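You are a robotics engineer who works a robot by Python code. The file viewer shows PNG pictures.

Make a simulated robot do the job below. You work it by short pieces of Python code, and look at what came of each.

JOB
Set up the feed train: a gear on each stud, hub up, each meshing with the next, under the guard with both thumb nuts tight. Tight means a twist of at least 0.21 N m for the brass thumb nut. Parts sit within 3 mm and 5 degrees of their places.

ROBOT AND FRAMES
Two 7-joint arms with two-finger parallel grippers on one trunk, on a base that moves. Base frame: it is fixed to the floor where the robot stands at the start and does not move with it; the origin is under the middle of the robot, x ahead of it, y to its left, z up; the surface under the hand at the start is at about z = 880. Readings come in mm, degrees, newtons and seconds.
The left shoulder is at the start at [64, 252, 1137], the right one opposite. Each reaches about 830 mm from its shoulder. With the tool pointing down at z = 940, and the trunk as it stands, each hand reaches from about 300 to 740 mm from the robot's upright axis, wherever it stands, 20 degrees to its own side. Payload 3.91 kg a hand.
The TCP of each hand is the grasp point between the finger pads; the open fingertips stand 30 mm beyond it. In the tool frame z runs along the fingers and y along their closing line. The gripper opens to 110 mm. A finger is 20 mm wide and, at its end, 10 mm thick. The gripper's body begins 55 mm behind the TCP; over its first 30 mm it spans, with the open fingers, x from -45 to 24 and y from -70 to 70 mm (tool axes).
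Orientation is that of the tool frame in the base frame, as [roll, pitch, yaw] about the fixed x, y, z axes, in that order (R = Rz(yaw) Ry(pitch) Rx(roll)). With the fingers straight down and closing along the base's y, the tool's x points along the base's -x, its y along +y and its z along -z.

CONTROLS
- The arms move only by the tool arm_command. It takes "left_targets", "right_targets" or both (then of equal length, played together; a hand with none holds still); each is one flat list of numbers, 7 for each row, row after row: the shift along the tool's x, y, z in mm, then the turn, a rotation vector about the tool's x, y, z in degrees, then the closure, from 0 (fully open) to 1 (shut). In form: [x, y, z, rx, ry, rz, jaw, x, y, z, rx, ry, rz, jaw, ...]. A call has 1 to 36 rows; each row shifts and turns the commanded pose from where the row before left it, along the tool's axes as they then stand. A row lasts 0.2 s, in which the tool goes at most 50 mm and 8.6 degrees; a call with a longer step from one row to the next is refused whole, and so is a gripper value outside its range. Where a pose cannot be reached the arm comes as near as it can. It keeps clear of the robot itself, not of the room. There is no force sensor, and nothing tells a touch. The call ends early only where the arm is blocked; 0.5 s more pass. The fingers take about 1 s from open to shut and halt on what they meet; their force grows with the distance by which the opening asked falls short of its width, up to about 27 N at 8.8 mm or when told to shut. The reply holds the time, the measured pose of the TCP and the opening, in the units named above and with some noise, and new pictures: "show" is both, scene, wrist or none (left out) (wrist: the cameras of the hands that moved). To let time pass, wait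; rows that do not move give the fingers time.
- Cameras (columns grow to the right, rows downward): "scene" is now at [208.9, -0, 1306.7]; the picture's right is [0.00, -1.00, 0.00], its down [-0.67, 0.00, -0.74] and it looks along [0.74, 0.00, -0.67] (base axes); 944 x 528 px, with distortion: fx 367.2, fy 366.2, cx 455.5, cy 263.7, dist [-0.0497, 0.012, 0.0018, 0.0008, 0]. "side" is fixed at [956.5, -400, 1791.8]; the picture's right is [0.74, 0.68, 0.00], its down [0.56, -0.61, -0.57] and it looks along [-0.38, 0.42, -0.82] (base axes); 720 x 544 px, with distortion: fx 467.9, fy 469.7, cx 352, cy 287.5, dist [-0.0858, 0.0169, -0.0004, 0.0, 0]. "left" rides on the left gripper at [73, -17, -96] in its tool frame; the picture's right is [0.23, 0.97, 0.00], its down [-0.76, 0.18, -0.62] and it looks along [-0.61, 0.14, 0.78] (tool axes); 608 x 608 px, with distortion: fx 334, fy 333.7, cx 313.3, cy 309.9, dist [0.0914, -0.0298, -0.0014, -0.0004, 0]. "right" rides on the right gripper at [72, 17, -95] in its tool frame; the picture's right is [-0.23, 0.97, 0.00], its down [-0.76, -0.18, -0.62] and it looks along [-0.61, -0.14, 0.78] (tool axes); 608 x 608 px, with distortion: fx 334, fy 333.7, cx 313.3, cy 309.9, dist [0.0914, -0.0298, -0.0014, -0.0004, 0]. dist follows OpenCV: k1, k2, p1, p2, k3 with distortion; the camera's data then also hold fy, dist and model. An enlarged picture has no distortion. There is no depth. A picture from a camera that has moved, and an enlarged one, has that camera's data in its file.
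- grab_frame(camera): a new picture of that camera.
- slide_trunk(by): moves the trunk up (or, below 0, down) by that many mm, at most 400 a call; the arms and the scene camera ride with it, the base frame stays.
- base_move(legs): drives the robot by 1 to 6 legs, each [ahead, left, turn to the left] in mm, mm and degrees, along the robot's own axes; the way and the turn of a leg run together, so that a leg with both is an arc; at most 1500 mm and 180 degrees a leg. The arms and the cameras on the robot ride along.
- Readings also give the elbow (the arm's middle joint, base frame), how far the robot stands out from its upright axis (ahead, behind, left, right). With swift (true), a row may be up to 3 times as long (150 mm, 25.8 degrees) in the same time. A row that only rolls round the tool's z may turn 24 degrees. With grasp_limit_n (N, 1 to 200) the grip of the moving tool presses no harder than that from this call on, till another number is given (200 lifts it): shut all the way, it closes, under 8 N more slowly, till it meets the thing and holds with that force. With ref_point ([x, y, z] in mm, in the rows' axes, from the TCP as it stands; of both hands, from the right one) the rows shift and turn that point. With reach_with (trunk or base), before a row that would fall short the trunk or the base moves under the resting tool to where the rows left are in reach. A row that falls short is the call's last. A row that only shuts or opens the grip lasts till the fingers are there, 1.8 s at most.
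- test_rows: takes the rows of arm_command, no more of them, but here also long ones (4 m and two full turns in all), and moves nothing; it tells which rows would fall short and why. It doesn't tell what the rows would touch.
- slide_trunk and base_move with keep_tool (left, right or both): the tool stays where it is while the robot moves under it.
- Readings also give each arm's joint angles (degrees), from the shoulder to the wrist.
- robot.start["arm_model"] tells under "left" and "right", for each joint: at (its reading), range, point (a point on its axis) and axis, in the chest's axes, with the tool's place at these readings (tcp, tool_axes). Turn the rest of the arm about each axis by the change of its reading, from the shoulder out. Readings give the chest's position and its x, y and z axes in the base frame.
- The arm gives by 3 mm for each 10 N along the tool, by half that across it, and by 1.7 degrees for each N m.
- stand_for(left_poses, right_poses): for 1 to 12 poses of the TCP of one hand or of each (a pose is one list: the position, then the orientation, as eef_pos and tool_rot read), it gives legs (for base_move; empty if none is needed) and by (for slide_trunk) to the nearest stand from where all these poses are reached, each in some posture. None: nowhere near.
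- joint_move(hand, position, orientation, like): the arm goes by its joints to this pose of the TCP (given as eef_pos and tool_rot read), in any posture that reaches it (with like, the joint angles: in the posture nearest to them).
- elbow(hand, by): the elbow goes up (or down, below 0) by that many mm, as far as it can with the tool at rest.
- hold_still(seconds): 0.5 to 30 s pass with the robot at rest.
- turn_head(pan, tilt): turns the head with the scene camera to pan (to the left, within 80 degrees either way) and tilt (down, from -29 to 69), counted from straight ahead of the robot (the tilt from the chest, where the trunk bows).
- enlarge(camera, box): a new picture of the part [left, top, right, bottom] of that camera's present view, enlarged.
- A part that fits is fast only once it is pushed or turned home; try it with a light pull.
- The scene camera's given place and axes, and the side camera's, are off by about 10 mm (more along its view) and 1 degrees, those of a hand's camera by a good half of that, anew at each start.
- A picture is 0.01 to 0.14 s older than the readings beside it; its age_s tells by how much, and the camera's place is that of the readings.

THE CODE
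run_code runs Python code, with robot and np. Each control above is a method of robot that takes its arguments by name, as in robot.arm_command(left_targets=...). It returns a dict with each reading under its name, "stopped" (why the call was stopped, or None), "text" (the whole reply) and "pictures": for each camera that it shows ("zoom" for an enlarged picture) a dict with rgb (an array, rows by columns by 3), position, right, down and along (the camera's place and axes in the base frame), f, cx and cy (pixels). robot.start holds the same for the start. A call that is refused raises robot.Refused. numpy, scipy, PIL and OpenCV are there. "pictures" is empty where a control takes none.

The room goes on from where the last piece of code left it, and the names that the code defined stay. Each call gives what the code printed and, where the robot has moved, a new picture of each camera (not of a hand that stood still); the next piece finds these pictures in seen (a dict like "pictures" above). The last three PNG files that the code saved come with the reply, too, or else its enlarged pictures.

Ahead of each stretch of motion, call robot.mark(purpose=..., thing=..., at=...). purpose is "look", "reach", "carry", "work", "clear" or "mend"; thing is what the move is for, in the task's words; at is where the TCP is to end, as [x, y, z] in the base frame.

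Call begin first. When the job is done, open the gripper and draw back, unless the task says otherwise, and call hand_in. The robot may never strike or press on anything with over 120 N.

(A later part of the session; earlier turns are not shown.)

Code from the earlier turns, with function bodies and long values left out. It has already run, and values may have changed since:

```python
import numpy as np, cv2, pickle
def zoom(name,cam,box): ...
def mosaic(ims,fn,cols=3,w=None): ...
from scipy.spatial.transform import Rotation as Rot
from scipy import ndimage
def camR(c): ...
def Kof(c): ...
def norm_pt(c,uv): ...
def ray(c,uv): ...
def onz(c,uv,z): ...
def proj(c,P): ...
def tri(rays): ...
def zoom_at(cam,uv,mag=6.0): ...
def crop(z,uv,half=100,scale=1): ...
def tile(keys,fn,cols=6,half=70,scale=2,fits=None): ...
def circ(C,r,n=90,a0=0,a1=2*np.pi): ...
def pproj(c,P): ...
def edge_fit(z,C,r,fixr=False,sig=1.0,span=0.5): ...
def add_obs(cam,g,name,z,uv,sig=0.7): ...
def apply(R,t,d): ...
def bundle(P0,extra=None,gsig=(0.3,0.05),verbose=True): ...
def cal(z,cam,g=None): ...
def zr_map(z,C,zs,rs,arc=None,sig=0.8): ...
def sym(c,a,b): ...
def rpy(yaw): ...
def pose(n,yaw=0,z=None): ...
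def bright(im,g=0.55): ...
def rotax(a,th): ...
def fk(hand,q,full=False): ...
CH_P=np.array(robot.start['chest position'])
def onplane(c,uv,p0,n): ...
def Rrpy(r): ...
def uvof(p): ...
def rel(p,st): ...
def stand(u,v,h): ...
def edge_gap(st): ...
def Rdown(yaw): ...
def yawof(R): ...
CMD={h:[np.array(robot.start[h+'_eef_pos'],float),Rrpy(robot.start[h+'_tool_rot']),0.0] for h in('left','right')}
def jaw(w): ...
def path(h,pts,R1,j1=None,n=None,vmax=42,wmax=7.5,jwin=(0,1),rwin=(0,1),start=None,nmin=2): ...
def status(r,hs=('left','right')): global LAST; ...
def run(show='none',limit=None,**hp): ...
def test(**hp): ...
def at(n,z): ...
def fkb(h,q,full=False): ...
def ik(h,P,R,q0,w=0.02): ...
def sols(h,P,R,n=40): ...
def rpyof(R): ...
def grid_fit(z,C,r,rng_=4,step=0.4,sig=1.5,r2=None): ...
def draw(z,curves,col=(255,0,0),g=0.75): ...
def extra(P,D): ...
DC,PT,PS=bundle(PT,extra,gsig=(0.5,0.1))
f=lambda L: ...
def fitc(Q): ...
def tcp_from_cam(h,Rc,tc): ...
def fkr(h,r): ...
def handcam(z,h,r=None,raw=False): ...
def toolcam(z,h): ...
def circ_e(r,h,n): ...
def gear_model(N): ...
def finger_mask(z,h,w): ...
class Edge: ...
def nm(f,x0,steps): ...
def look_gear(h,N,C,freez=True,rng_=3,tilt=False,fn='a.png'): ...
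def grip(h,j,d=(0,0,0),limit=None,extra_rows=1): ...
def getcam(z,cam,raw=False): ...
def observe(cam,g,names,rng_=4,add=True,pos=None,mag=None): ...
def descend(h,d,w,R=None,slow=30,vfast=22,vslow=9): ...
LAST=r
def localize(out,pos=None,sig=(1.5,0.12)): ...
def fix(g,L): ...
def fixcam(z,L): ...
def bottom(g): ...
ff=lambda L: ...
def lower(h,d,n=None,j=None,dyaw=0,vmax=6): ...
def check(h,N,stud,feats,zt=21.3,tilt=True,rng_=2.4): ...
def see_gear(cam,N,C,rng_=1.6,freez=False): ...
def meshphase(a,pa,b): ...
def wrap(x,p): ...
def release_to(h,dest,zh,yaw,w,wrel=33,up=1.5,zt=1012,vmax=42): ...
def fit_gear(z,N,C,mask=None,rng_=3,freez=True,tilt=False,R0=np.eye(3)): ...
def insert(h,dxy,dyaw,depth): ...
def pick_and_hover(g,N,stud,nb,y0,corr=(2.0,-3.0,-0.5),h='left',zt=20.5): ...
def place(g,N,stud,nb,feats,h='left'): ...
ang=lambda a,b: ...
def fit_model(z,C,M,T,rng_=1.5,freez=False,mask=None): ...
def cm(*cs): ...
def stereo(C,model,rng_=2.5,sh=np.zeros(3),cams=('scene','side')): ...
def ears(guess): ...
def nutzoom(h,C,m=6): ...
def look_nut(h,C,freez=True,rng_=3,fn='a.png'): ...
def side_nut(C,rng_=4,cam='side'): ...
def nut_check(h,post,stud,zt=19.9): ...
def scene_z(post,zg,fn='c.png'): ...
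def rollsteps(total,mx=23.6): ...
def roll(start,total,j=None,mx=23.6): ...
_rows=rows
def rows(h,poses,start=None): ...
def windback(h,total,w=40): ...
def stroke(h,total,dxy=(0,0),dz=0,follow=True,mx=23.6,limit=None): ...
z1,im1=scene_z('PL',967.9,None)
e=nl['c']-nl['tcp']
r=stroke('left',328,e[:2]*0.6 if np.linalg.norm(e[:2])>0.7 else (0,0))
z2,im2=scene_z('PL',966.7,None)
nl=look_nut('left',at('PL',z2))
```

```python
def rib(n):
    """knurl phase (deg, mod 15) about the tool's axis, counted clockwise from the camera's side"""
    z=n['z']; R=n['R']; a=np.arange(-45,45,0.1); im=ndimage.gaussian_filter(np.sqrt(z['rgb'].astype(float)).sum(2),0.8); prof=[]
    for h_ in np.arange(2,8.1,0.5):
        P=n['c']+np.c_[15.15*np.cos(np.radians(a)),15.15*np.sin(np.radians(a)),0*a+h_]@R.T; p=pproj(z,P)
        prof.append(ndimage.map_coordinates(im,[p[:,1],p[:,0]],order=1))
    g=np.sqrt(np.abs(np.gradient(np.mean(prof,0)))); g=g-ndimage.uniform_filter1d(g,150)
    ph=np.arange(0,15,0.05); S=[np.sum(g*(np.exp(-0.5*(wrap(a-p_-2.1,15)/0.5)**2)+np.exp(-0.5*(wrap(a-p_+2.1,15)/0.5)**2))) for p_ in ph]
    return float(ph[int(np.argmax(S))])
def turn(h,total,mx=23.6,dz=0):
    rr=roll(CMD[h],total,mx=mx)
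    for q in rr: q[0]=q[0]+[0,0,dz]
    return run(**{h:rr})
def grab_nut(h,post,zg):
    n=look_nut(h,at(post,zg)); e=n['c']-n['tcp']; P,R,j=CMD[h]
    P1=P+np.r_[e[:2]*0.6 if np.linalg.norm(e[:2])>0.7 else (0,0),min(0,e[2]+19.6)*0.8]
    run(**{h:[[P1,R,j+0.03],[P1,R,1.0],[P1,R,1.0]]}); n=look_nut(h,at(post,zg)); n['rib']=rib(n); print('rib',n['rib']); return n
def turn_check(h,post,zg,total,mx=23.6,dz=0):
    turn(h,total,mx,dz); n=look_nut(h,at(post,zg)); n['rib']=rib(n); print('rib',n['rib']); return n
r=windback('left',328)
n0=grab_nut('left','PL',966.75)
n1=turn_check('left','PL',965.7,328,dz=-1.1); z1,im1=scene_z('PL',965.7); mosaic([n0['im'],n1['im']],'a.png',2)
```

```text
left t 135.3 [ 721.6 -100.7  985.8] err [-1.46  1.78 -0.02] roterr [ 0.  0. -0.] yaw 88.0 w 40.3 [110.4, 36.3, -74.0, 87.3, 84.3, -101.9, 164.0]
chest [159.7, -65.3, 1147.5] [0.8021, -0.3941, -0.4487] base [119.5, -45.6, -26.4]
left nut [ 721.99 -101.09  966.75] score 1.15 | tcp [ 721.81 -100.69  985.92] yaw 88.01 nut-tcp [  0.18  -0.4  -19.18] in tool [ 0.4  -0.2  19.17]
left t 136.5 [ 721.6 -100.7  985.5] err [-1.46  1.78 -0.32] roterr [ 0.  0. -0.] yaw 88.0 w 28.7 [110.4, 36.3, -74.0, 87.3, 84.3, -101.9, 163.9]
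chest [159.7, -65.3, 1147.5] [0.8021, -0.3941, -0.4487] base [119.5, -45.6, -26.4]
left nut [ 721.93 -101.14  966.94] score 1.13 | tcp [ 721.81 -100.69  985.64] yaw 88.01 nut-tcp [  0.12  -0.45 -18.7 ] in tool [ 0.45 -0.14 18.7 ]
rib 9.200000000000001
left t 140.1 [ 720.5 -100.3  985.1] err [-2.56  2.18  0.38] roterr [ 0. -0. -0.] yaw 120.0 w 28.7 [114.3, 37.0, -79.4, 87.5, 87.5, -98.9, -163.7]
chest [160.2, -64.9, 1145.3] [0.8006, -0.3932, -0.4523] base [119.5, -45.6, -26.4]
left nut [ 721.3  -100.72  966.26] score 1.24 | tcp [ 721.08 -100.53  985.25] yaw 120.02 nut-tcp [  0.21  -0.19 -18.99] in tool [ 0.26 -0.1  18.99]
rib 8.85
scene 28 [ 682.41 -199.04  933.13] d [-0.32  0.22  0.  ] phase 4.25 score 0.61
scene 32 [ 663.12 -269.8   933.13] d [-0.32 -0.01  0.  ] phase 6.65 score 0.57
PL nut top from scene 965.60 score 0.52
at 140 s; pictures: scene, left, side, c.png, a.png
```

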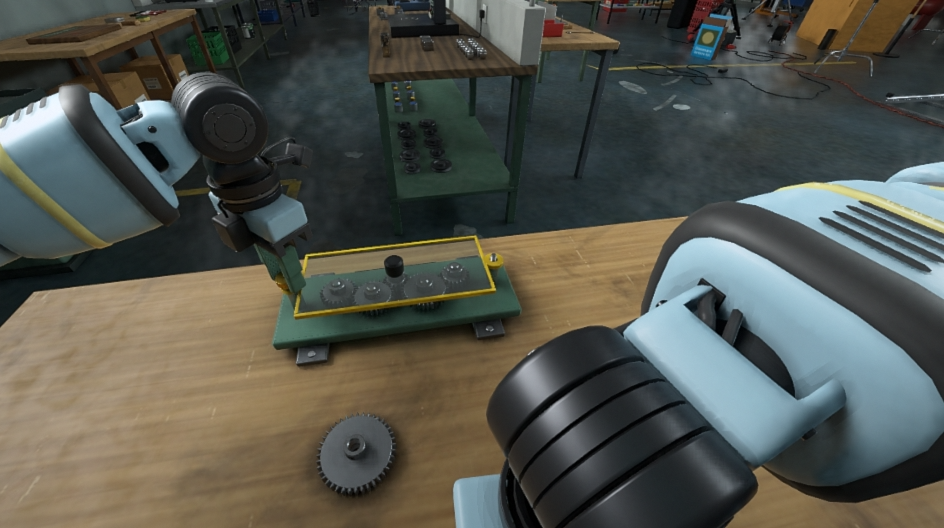

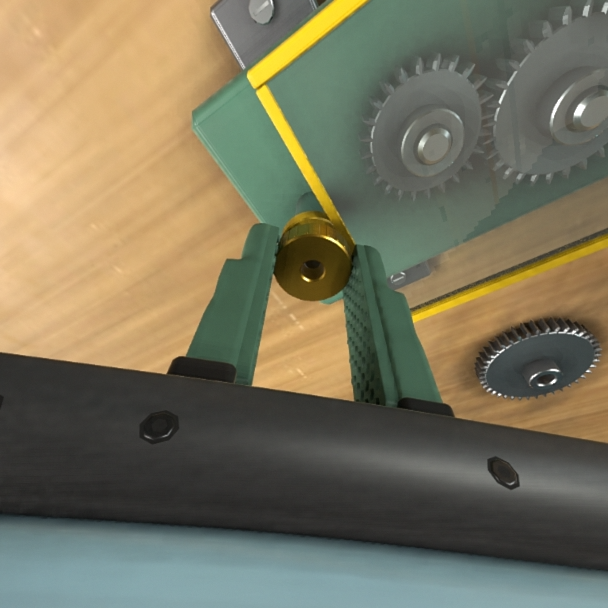

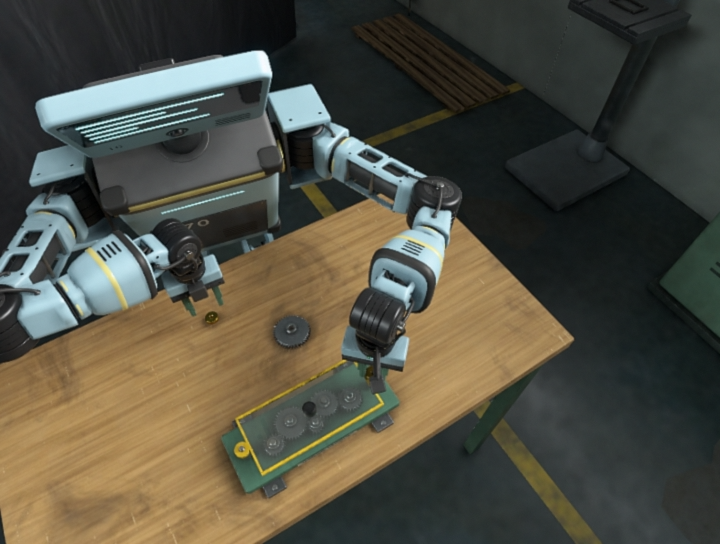

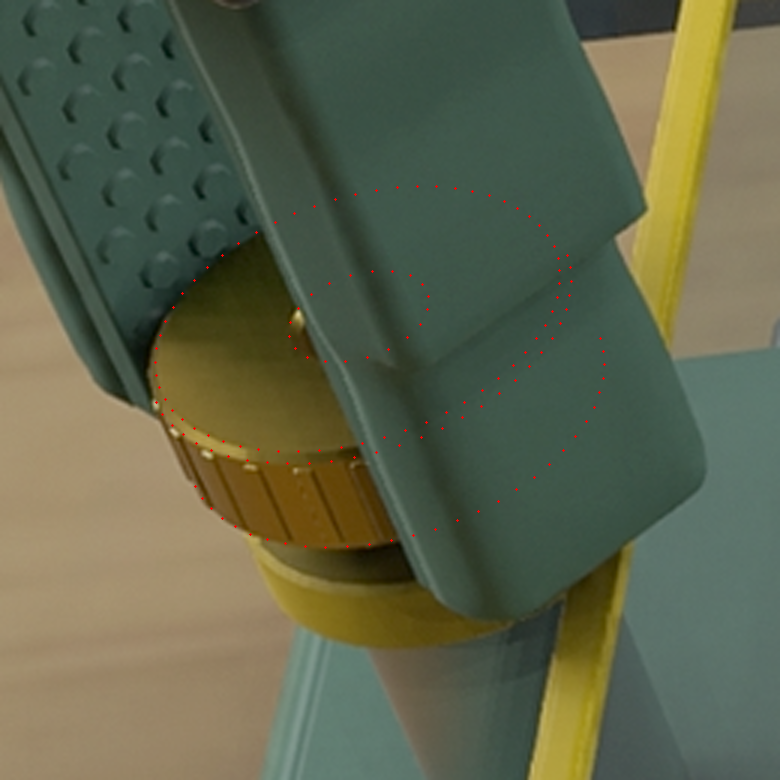

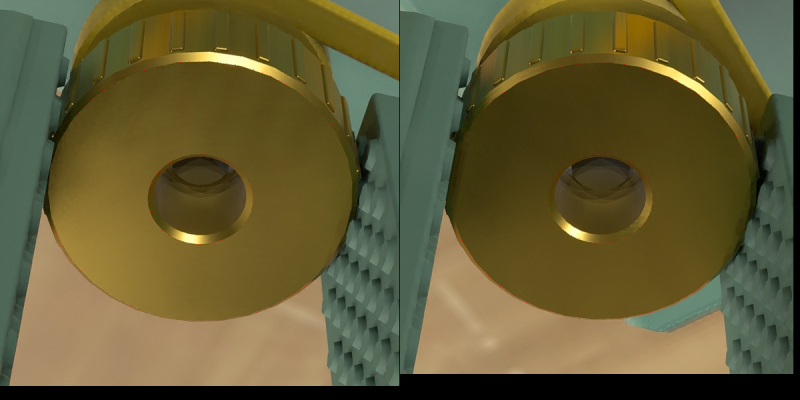

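```python
r=windback('left',328)
n0=grab_nut('left','PL',965.6)
n1=turn_check('left','PL',965.3,112,dz=-0.3); print('slip',wrap(n1['rib']-n0['rib'],15))
n2=turn_check('left','PL',965.2,22,mx=8); print('slip',wrap(n2['rib']-n1['rib'],15))
mosaic([n0['im'],n1['im'],n2['im']],'a.png',3)
```

```text
left t 144.3 [ 723.1 -100.1  987.1] err [0.04 2.38 2.38] roterr [-0.4  -0.09  0.6 ] yaw 88.6 w 39.9 [110.7, 36.4, -74.1, 87.2, 84.4, -101.7, 164.3]
chest [159.7, -63.8, 1146.3] [0.8014, -0.3937, -0.4503] base [119.5, -45.6, -26.4]
left nut [ 722.21 -100.24  967.13] score 1.14 | tcp [ 723.3  -100.18  987.01] yaw 88.57 nut-tcp [ -1.09  -0.07 -19.88] in tool [-0.03  1.1  19.88]
left t 145.3 [720.2 -99.8 985.5] err [-2.2   2.72  1.  ] roterr [-0.4  -0.09  0.3 ] yaw 88.3 w 28.9 [111.7, 36.7, -75.6, 87.6, 85.3, -100.8, 164.2]
chest [159.7, -63.9, 1145.8] [0.801, -0.3935, -0.4511] base [119.5, -45.6, -26.4]
left nut [ 720.7  -100.37  966.35] score 1.10 | tcp [720.54 -99.79 985.65] yaw 88.26 nut-tcp [  0.16  -0.58 -19.3 ] in tool [ 0.46 -0.17 19.3 ]
rib 7.050000000000001
left t 147.1 [ 721.5 -100.2  985.2] err [-0.9   2.32  1.  ] roterr [-0.18  0.08 -0.1 ] yaw -24.1 w 28.9 [112.1, 36.6, -76.7, 87.1, 85.8, -100.3, 51.8]
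chest [159.9, -64.2, 1147.2] [0.802, -0.394, -0.449] base [119.5, -45.6, -26.4]
left nut [ 721.27 -100.38  966.26] score 0.97 | tcp [ 721.81 -100.39  985.43] yaw -24.10 nut-tcp [ -0.55   0.01 -19.17] in tool [ 0.52 -0.16 19.17]
rib 6.75
slip -0.3000000000000007
left t 148.2 [721.5 -99.6 984.7] err [-0.9   2.92  0.5 ] roterr [-0.07 -0.07  0.2 ] yaw -45.8 w 28.4 [113.1, 36.8, -77.8, 87.4, 86.5, -99.7, 30.3]
chest [159.6, -63.4, 1145.4] [0.8012, -0.3935, -0.4508] base [119.5, -45.6, -26.4]
left nut [ 721.81 -100.15  965.65] score 1.01 | tcp [721.49 -99.67 985.07] yaw -45.80 nut-tcp [  0.32  -0.48 -19.42] in tool [-0.53 -0.11 19.42]
rib 2.9000000000000004
slip -3.8499999999999996
at 148 s; pictures: scene, left, side, a.png
```

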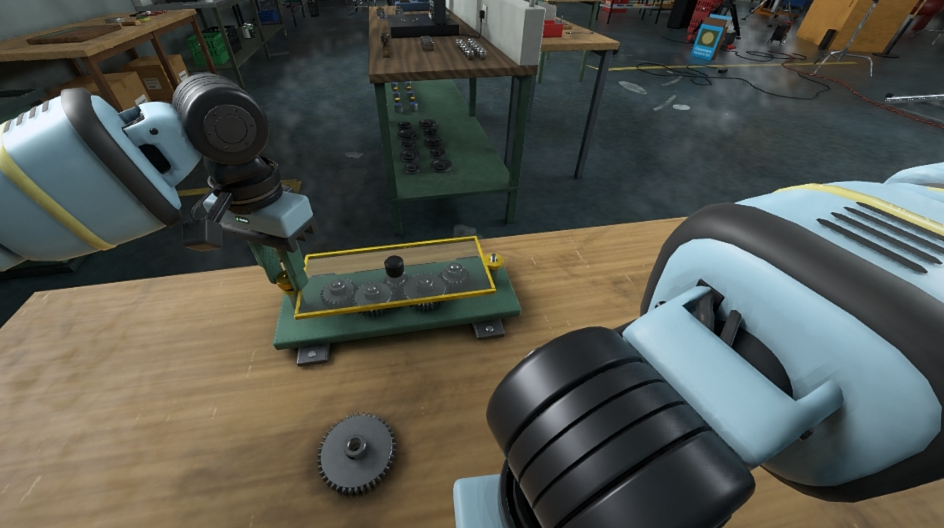

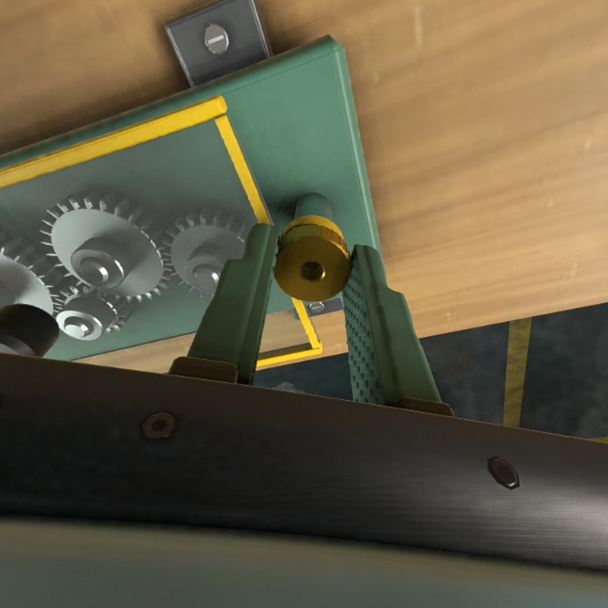

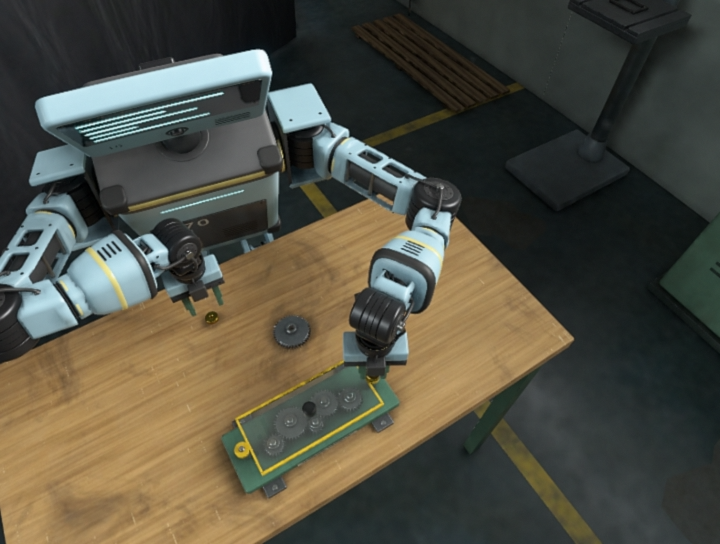

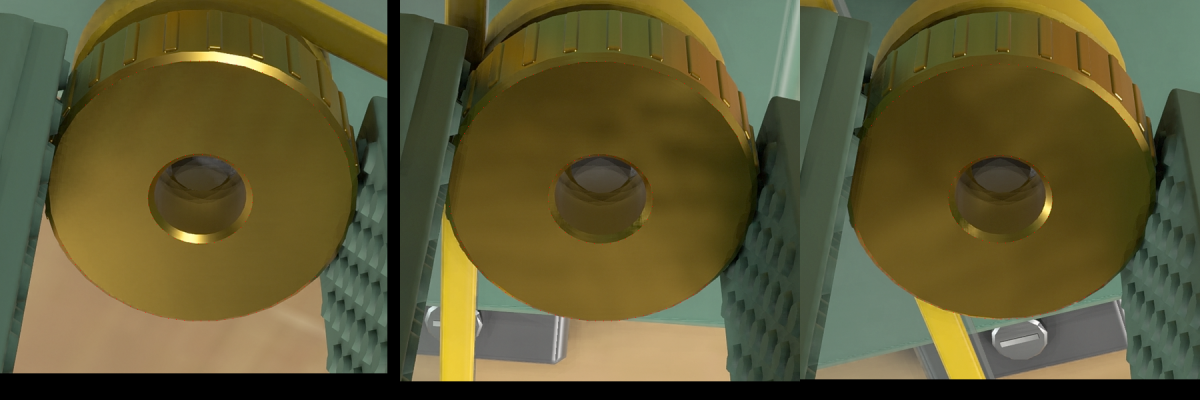

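```python
def true_yaw(h,feats):
    i1,o=observe(h,99,feats,2.5,add=False); L=localize(o,sig=(1.5,0.3)); z=fixcam(list(o.values())[0][3],L); Pt,Rt=tcp_from_cam(h,camR(z),z['position'])
    y=yawof(Rt); print('seen yaw %.2f commanded %.2f lag %.2f'%(y,yawof(CMD[h][1]),wrap(y-yawof(CMD[h][1]),360)),Pt); return y
y2=true_yaw('left',['S1','S2','S3'])
n3=turn_check('left','PL',965.2,10,mx=4); print('slip',wrap(n3['rib']-n2['rib']+5,15)-5)
y3=true_yaw('left',['S1','S2','S3'])
z1,im1=scene_z('PL',965.2)
mosaic([n2['im'],n3['im']],'a.png',3)
```

```text
left S1 [ 713.12 -156.97  937.14] d [-0.1   0.18] r 4.47 s 0.79
left S2 [ 682.58 -198.95  937.17] d [-0.14  0.31] r 4.46 s 0.90
left S3 [ 700.47 -239.03  937.16] d [-0.26  0.45] r 4.48 s 1.52
loc shift [-0.13  0.06  0.03] rot [ 0.05 -0.01  0.1 ] res mm [-0.   -0.    0.   -0.01  0.    0.01]
seen yaw -45.71 commanded -46.00 lag 0.29 [721.44 -99.65 985.17]
left t 149.2 [721.5 -99.5 984.6] err [-0.9   3.02  0.4 ] roterr [-0.17 -0.11  0.7 ] yaw -55.3 w 28.4 [112.9, 36.9, -77.6, 87.6, 86.4, -99.8, 20.8]
chest [159.8, -63.6, 1145.4] [0.8011, -0.3936, -0.4509] base [119.5, -45.6, -26.4]
left nut [ 721.82 -100.17  965.35] score 1.09 | tcp [721.51 -99.54 984.84] yaw -55.29 nut-tcp [  0.31  -0.62 -19.48] in tool [-0.63 -0.12 19.49]
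rib 2.0500000000000003
slip -0.8499999999999996
left S1 [ 708.57 -155.4   937.14] d [-4.66  1.75] r 3.34 s 0.53
left S2 [ 682.76 -198.91  937.17] d [0.03 0.36] r 4.47 s 0.87
left S3 [ 700.72 -238.95  937.16] d [-0.01  0.53] r 4.49 s 1.73
loc shift [ 1.7  -0.5   9.69] rot [ 0.   -0.91 -3.73] res mm [ 0.03  0.13 -1.46 -0.42  0.08  0.02]
seen yaw -57.60 commanded -56.00 lag -1.60 [724.54 -98.61 994.54]
scene 28 [ 682.49 -199.01  933.13] d [-0.23  0.25  0.  ] phase 4.24 score 0.61
scene 32 [ 663.21 -269.81  933.13] d [-0.23 -0.03  0.  ] phase 6.68 score 0.57
PL nut top from scene 965.15 score 0.57
at 149 s; pictures: scene, left, side, c.png, a.png
```

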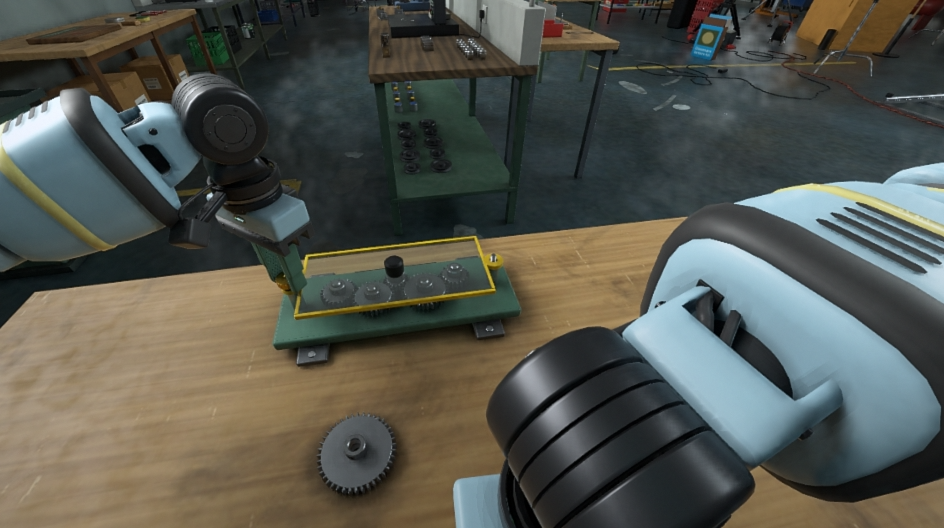

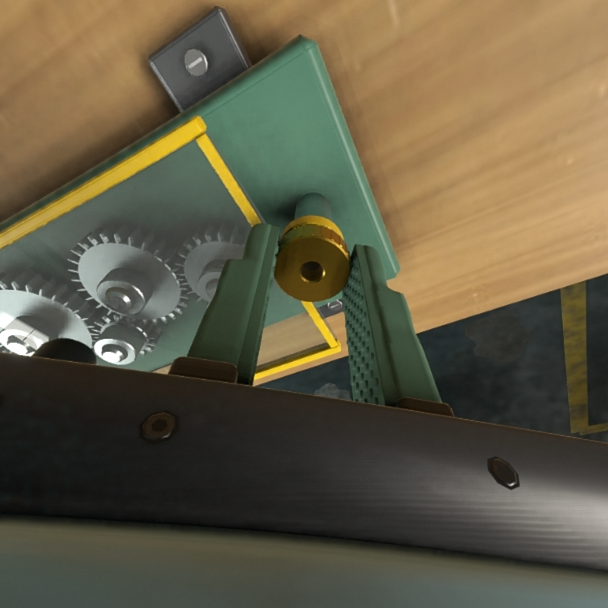

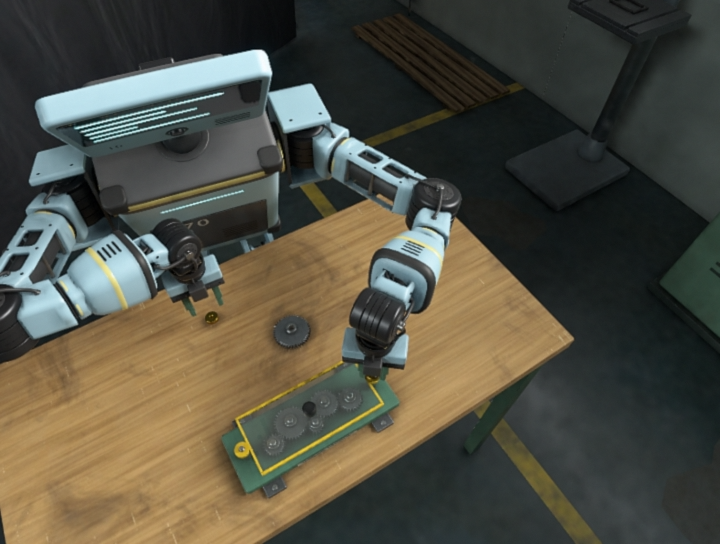

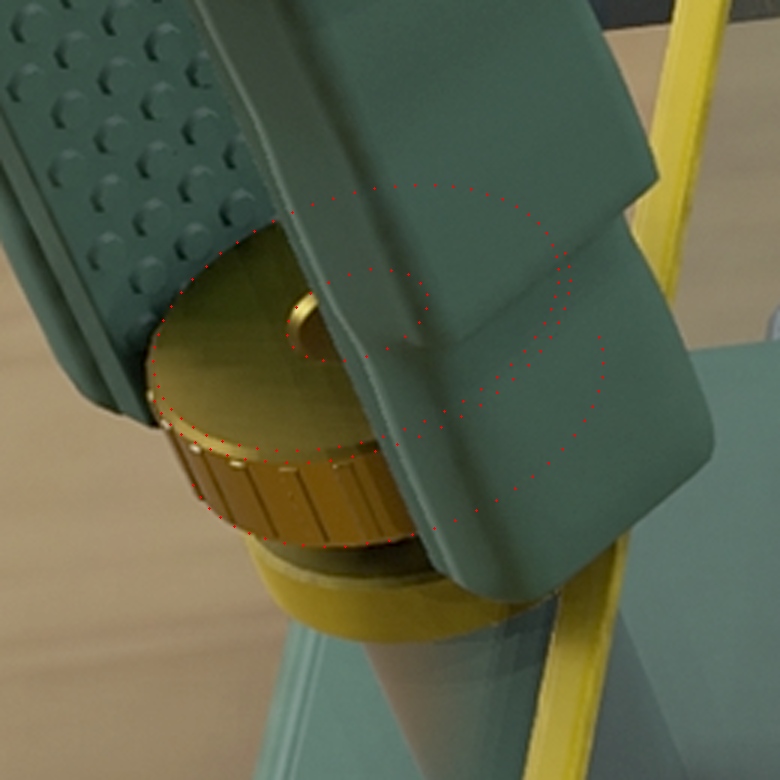

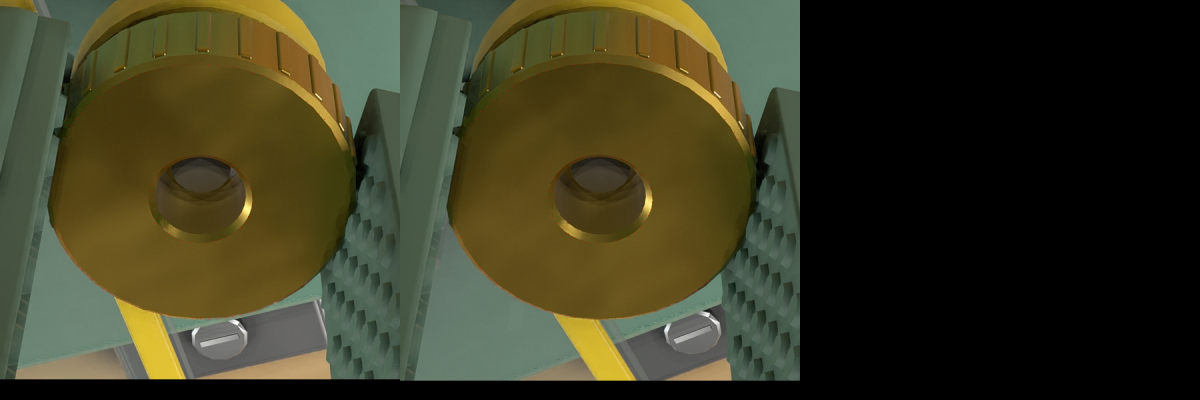

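```python
y3=true_yaw('left',['S2','S3'])
n4=turn_check('left','PL',965.2,8,mx=4); print('slip',wrap(n4['rib']-n3['rib']+5,15)-5)
y4=true_yaw('left',['S2','S3'])
mosaic([n3['im'],n4['im']],'a.png',3)
```

```text
left S2 [ 682.75 -198.91  937.17] d [0.03 0.36] r 4.47 s 0.86
left S3 [ 700.72 -238.95  937.16] d [-0.01  0.53] r 4.49 s 1.72
loc shift [-0.05  0.11  0.19] rot [0.05 0.03 0.  ] res mm [ 0. -0. -0.  0.]
seen yaw -55.31 commanded -56.00 lag 0.69 [721.47 -99.53 985.08]
left t 149.8 [721.4 -99.2 984.6] err [-1.    3.32  0.4 ] roterr [-0.36  0.05  0.9 ] yaw -63.1 w 28.3 [112.8, 37.0, -77.4, 87.8, 86.3, -99.9, 13.3]
chest [160.1, -63.6, 1145.4] [0.801, -0.3936, -0.4511] base [119.6, -45.7, -26.4]
left nut [ 722.07 -100.4   965.3 ] score 1.16 | tcp [721.67 -99.41 984.76] yaw -63.03 nut-tcp [  0.39  -0.98 -19.46] in tool [-0.96 -0.06 19.47]
rib 0.2
slip -1.8500000000000014
left S2 [ 682.68 -199.44  937.17] d [-0.04 -0.18] r 4.49 s 0.89
left S3 [ 698.38 -236.44  937.16] d [-2.35  3.04] r 0.64 s 1.84
loc shift [-4.33 13.83 12.98] rot [ 0.11 -0.94  0.63] res mm [-0.02 -0.06  0.03  0.06]
seen yaw -61.96 commanded -64.00 lag 2.04 [718.84 -84.53 997.86]
at 150 s; pictures: scene, left, side, a.png
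```

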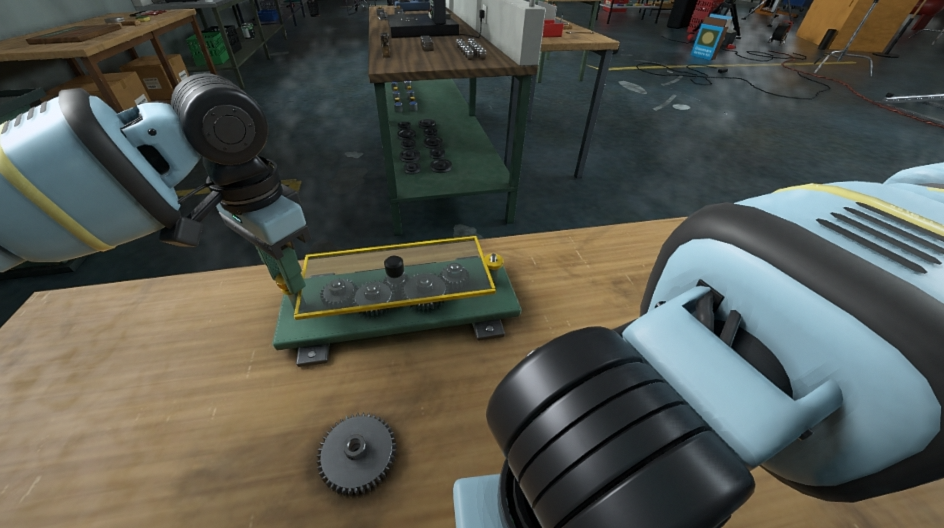

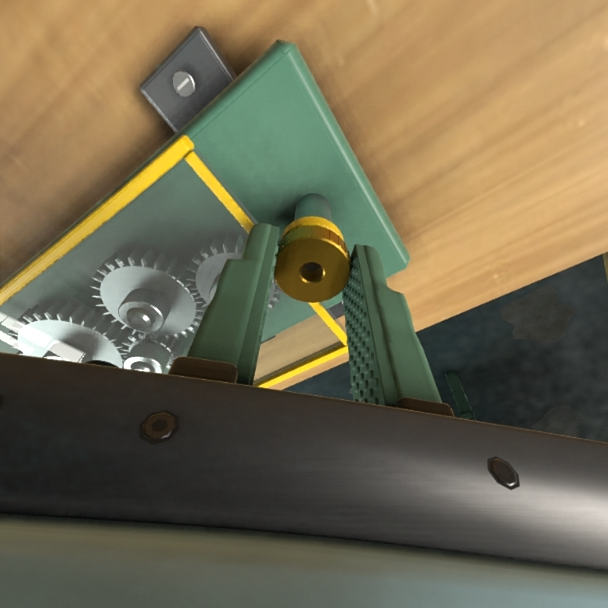

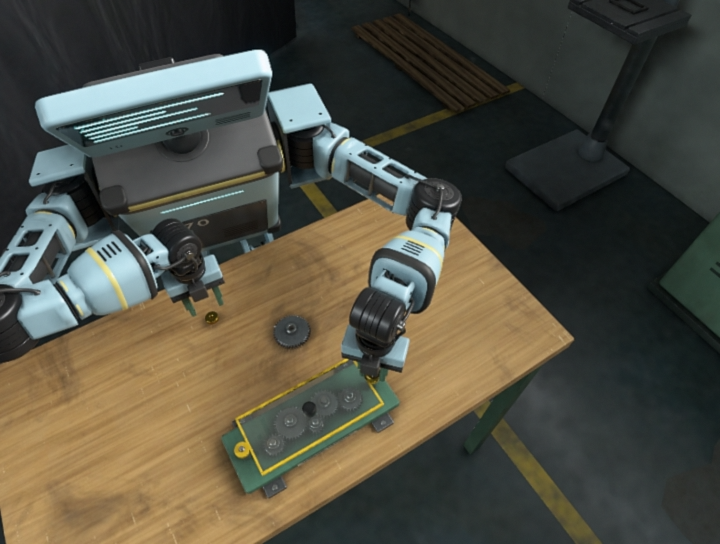

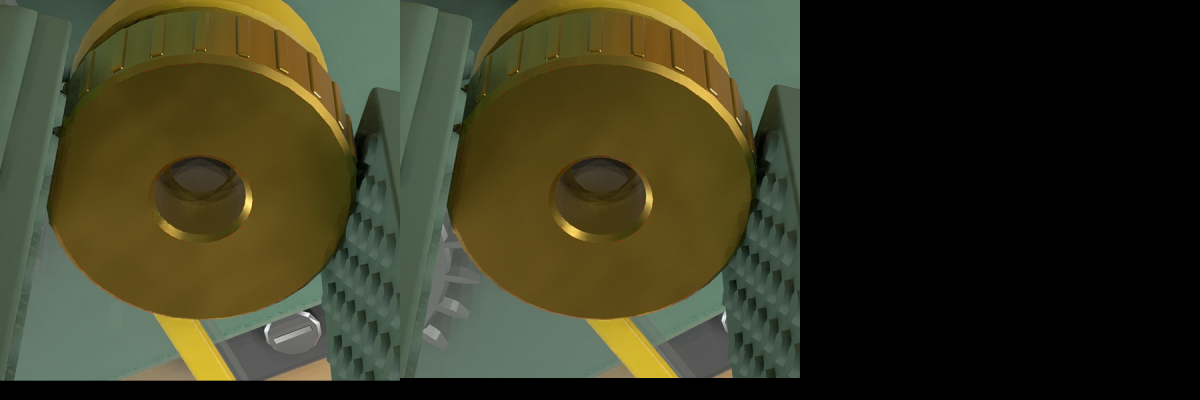

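```python
def yaw_by(h,post,stud,n):
    """tool yaw from the sight lines to one stud and to the nut on its post"""
    i1,o=observe(h,99,[stud],2.0,add=False); C=o[stud][0]; a=np.degrees(np.arctan2(*(C-n['c'])[1::-1])); b=np.degrees(np.arctan2(*(PT[stud]-PT[post])[1::-1])); return yawof(n['R'])+b-a
ya=yaw_by('left','PL','S2',n4); ra=yawof(Rrpy(LAST['left_tool_rot']))
robot.mark(purpose='clear',thing='thumb nut',at=[690.0,60.0,1075.0])
P,R,j=CMD['left']; r=run(left=[[P,R,jaw(41)],[P,R,jaw(41)]])
n5=look_nut('left',at('PL',965.2)); n5['rib']=rib(n5); yb=yaw_by('left','PL','S2',n5); rb=yawof(Rrpy(LAST['left_tool_rot']))
print('spring-back seen %.2f read %.2f  knurl shift %.2f'%(yb-ya,rb-ra,wrap(n5['rib']-n4['rib'],15)))
r=run(left=path('left',[P+[0,0,70],[690,60,1075]],Rdown(-25),jaw(60),jwin=(0.25,1),rwin=(0.2,1)))
```

```text
left S2 [ 682.68 -199.44  937.17] d [-0.04 -0.18] r 4.49 s 0.89
left t 150.5 [721.3 -99.1 984.5] err [-1.1   3.42  0.3 ] roterr [-0.27 -0.13  0.4 ] yaw -63.6 w 41.2 [112.8, 37.0, -77.4, 87.7, 86.3, -99.9, 12.7]
chest [159.7, -63.6, 1145.4] [0.8011, -0.3936, -0.4509] base [119.5, -45.6, -26.4]
left nut [ 722.3  -100.3   964.98] score 1.13 | tcp [721.74 -99.28 984.47] yaw -63.58 nut-tcp [  0.55  -1.02 -19.49] in tool [-1.07  0.02 19.49]
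left S2 [ 683.11 -198.79  937.17] d [0.39 0.47] r 4.45 s 0.86
spring-back seen -0.53 read -0.50  knurl shift -0.50
left t 153.2 [ 687.9   63.6 1074.6] err [-2.1  3.6 -0.4] roterr [-0.14  0.17  0.4 ] yaw -24.6 w 60.3 [122.2, 62.8, -75.5, 106.9, 98.7, -107.8, 47.4]
chest [160.8, -63.8, 1149.4] [0.8041, -0.395, -0.4442] base [119.5, -45.6, -26.4]
at 153 s; pictures: scene, left, side, a.png
```

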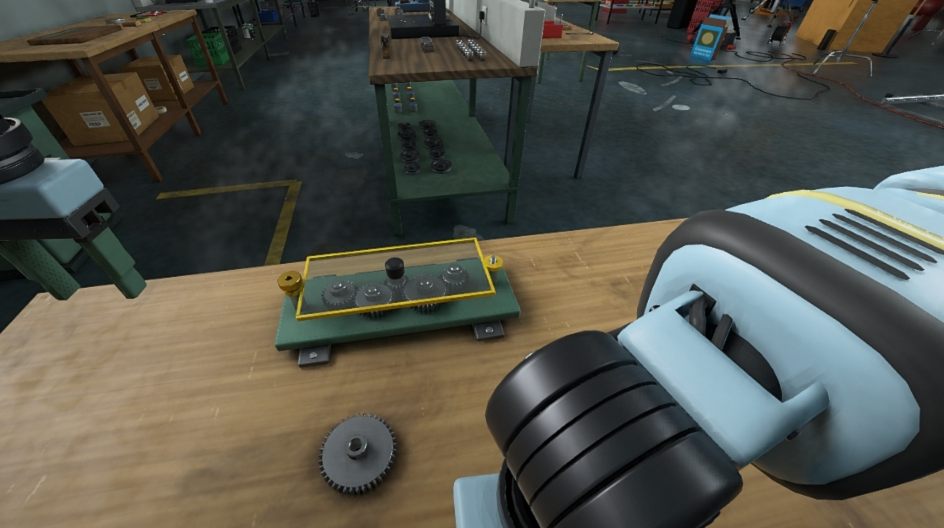

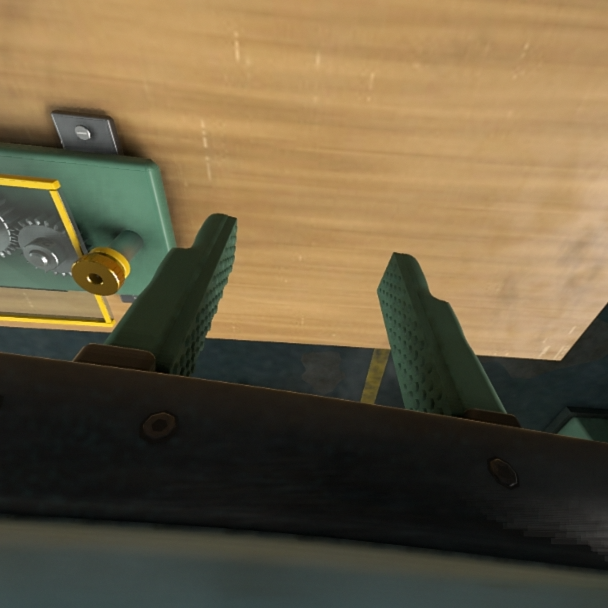

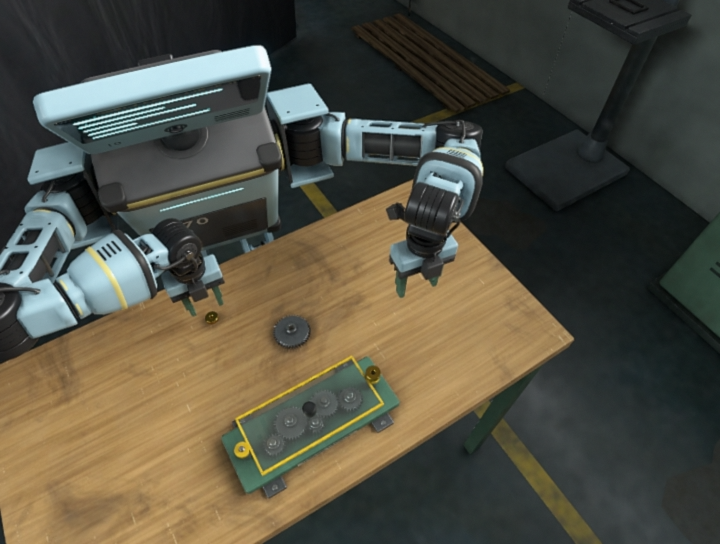

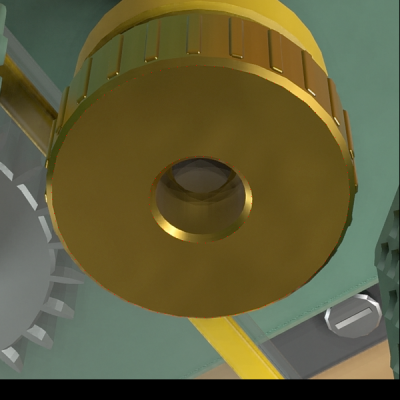

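```python
nr=look_nut('right',PT['NR'],rng_=4); assert nr['s']>0.8
d=nr['c']-nr['tcp']+[0,0,19.3]
robot.mark(purpose='reach',thing='thumb nut',at=[float(x) for x in at('NR',914)])
r=run(right=descend('right',d,42,vfast=14))
nr=look_nut('right',nr['c'])
b=np.array(LAST['robot x, y, heading'])
q,e=ik('right',np.r_[rel(PT['PR'],b),995],Rdown(110-b[2]),[124,0,-90,55,95,-92,150]); print(q,e)
```

```text
right nut [ 340.3  -224.42  893.3 ] score 1.03 | tcp [ 338.94 -223.7   961.55] yaw -20.20 nut-tcp [  1.36  -0.72 -68.25] in tool [-1.65 -0.28 68.25]
right t 155.1 [ 341.3 -224.6  913.4] err [-1.13  0.01  0.35] roterr [ 0.09 -0.03 -0.2 ] yaw -20.2 w 42.1 [121.1, 21.9, -102.5, 137.4, 85.1, -79.4, 109.5]
chest [160.8, -63.8, 1149.4] [0.8041, -0.395, -0.4442] base [119.5, -45.6, -26.4]
right nut [ 340.8  -224.24  894.95] score 0.93 | tcp [ 341.23 -224.34  913.5 ] yaw -20.20 nut-tcp [ -0.43   0.1  -18.54] in tool [ 0.43 -0.09 18.54]
[ 120.27   -9.39 -147.      2.    162.2   -98.61  172.  ] 205.95630867470712
at 155 s; pictures: scene, right, side, a.png
```

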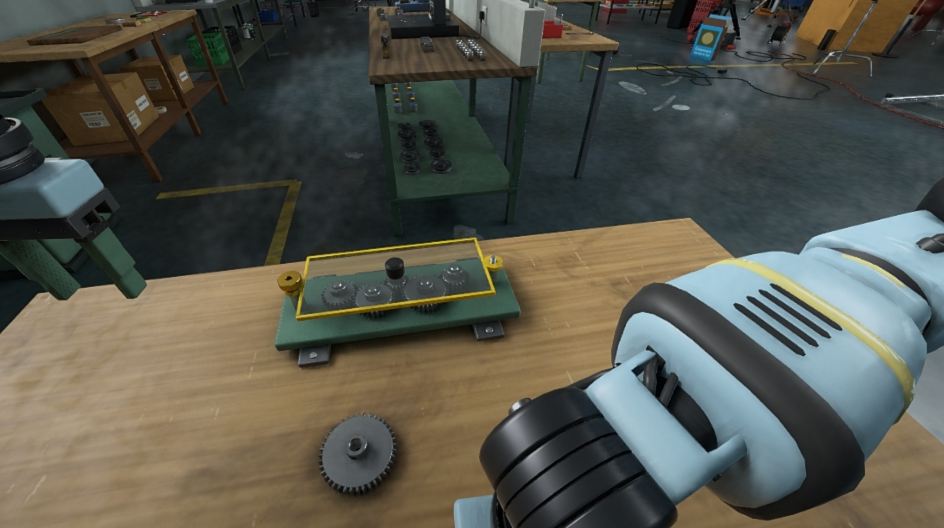

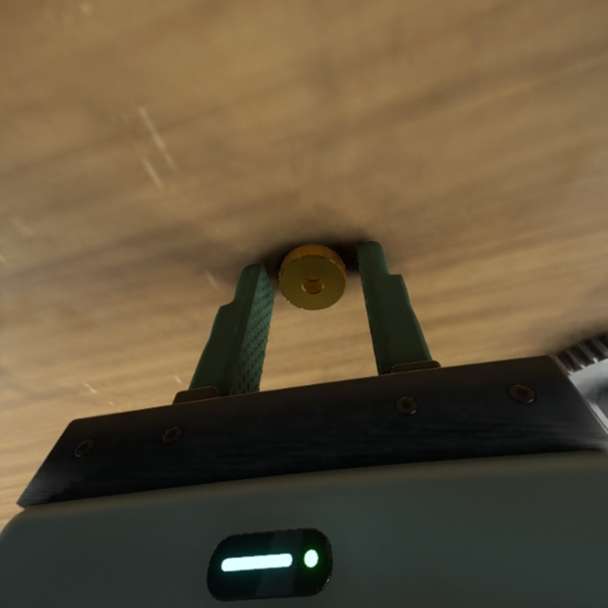

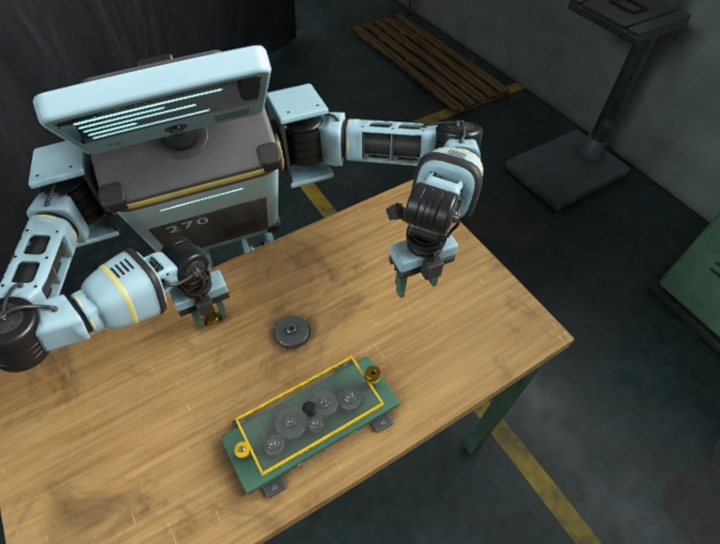

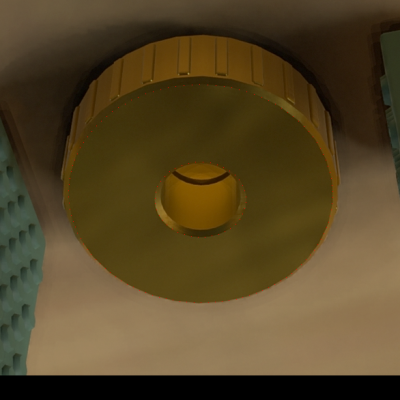

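```python
print(b,rel(PT['PR'],b),CH_P,fkb('right',LAST['right_joint angles'])[0],rel(LAST['right_eef_pos'],b))
CH_P=np.array(robot.start['chest position']); CH_R=np.array(robot.start['chest axes']).T
for y in (0,60,110,120):
    q,e=ik('right',np.r_[rel(PT['PR'],b),995],Rdown(y-b[2]),[124,0,-90,55,95,-92,45+y]); print(y,q,e)
P,R,j=CMD['right']; tg=at('PR',959.2+8+15+19)+[1.3,-0.8,0.3]
for y in (110,118,124,130):
    p=path('right',[[P[0],P[1],1016],[tg[0],tg[1],1016],tg],Rdown(y),vmax=42,wmax=8.4,rwin=(0.1,0.98)); print(y,len(p),end=' '); test(right=p)
```

```text
[119.5 -45.6 -26.4] [615.11 -56.63] [  45.3    0.5 1146.4] [277.57 -63.09 907.27] [278.26 -61.71]
0 [122.15   8.79 -90.86  58.76  94.55 -92.7   23.65] 0.003376938540543604
60 [121.42   8.79 -89.39  58.77  93.23 -93.48 -36.29] 0.026493038806296516
110 [ 120.27   -9.39 -147.      2.    162.2   -98.61  172.  ] 205.9563086744771
120 [ 120.86  -10.98 -147.      2.    159.27  -99.82  172.  ] 178.40228795316824
110 21 every row is in reach
118 22 every row is in reach
124 23 every row is in reach
130 24 every row is in reach
at 155 s; pictures: scene, side
```

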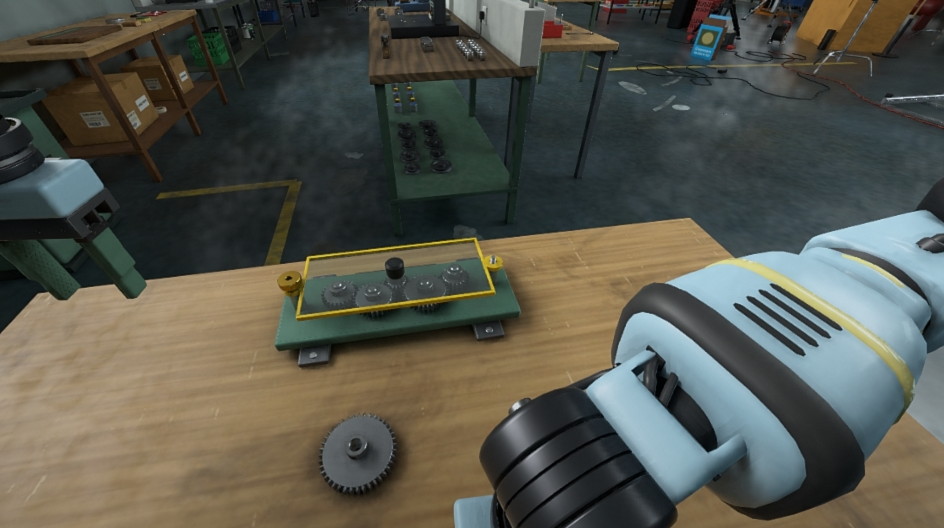

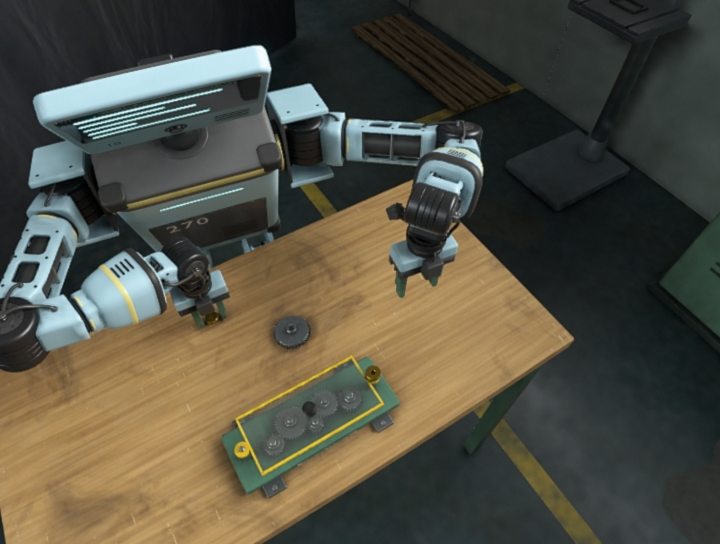

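```python
P,R,j=CMD['right']; P1=P+[-0.2,0.05,0]
r=run(right=[[P1,R,1.0],[P1,R,1.0]]); assert 26<r['right_width']<32
p=path('right',[[P[0],P[1],1016],[tg[0],tg[1],1016],tg],Rdown(72),vmax=38,wmax=8.2,rwin=(0.1,0.95)); print(len(p))
test(right=p+[[tg-[0,0,12],Rdown(72-a_),1] for a_ in range(0,211,30)])
robot.mark(purpose='carry',thing='thumb nut',at=[float(x) for x in at('PR',990)])
r=run(right=p+[p[-1]]*3); print([l for l in r['text'].split('\n') if 'allow' in l])
nr,e1,e2=nut_check('right','PR','S5',19)
```

```text
right t 155.8 [ 341.2 -224.6  913.5] err [-1.03 -0.04  0.45] roterr [ 0.13  0.06 -0.2 ] yaw -20.2 w 28.9 [121.1, 21.9, -102.5, 137.4, 85.1, -79.4, 109.5]
chest [160.8, -63.8, 1149.4] [0.8041, -0.395, -0.4442] base [119.5, -45.6, -26.4]
17
every row is in reach
right t 159.9 [ 646.3 -371.2  999.7] err [-0.28 -0.58 -1.8 ] roterr [-0.06  0.13 -0.  ] yaw 72.0 w 28.9 [121.5, 9.1, -89.6, 58.5, 93.5, -93.8, -48.6]
chest [159.6, -63.6, 1147.5] [0.8031, -0.3945, -0.4465] base [119.5, -45.6, -26.4]
["right joints allow a turn about the tool's z of: [220.0, -120.0]"]
right nut [ 646.04 -370.97  981.33] score 1.76 | tcp [ 646.15 -370.7  1000.04] yaw 71.98 nut-tcp [ -0.11  -0.27 -18.72] in tool [ 0.26  0.   18.72]
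right S5 [ 671.94 -321.14  937.14] d [0.23 0.03] r 4.49 s 1.52
side nut [ 647.2  -365.89  981.33] score 0.37
hand est [ 0.53 -1.17 22.14] side est [ 1.92  3.94 22.14]
at 160 s; pictures: scene, right, side, b.png
```

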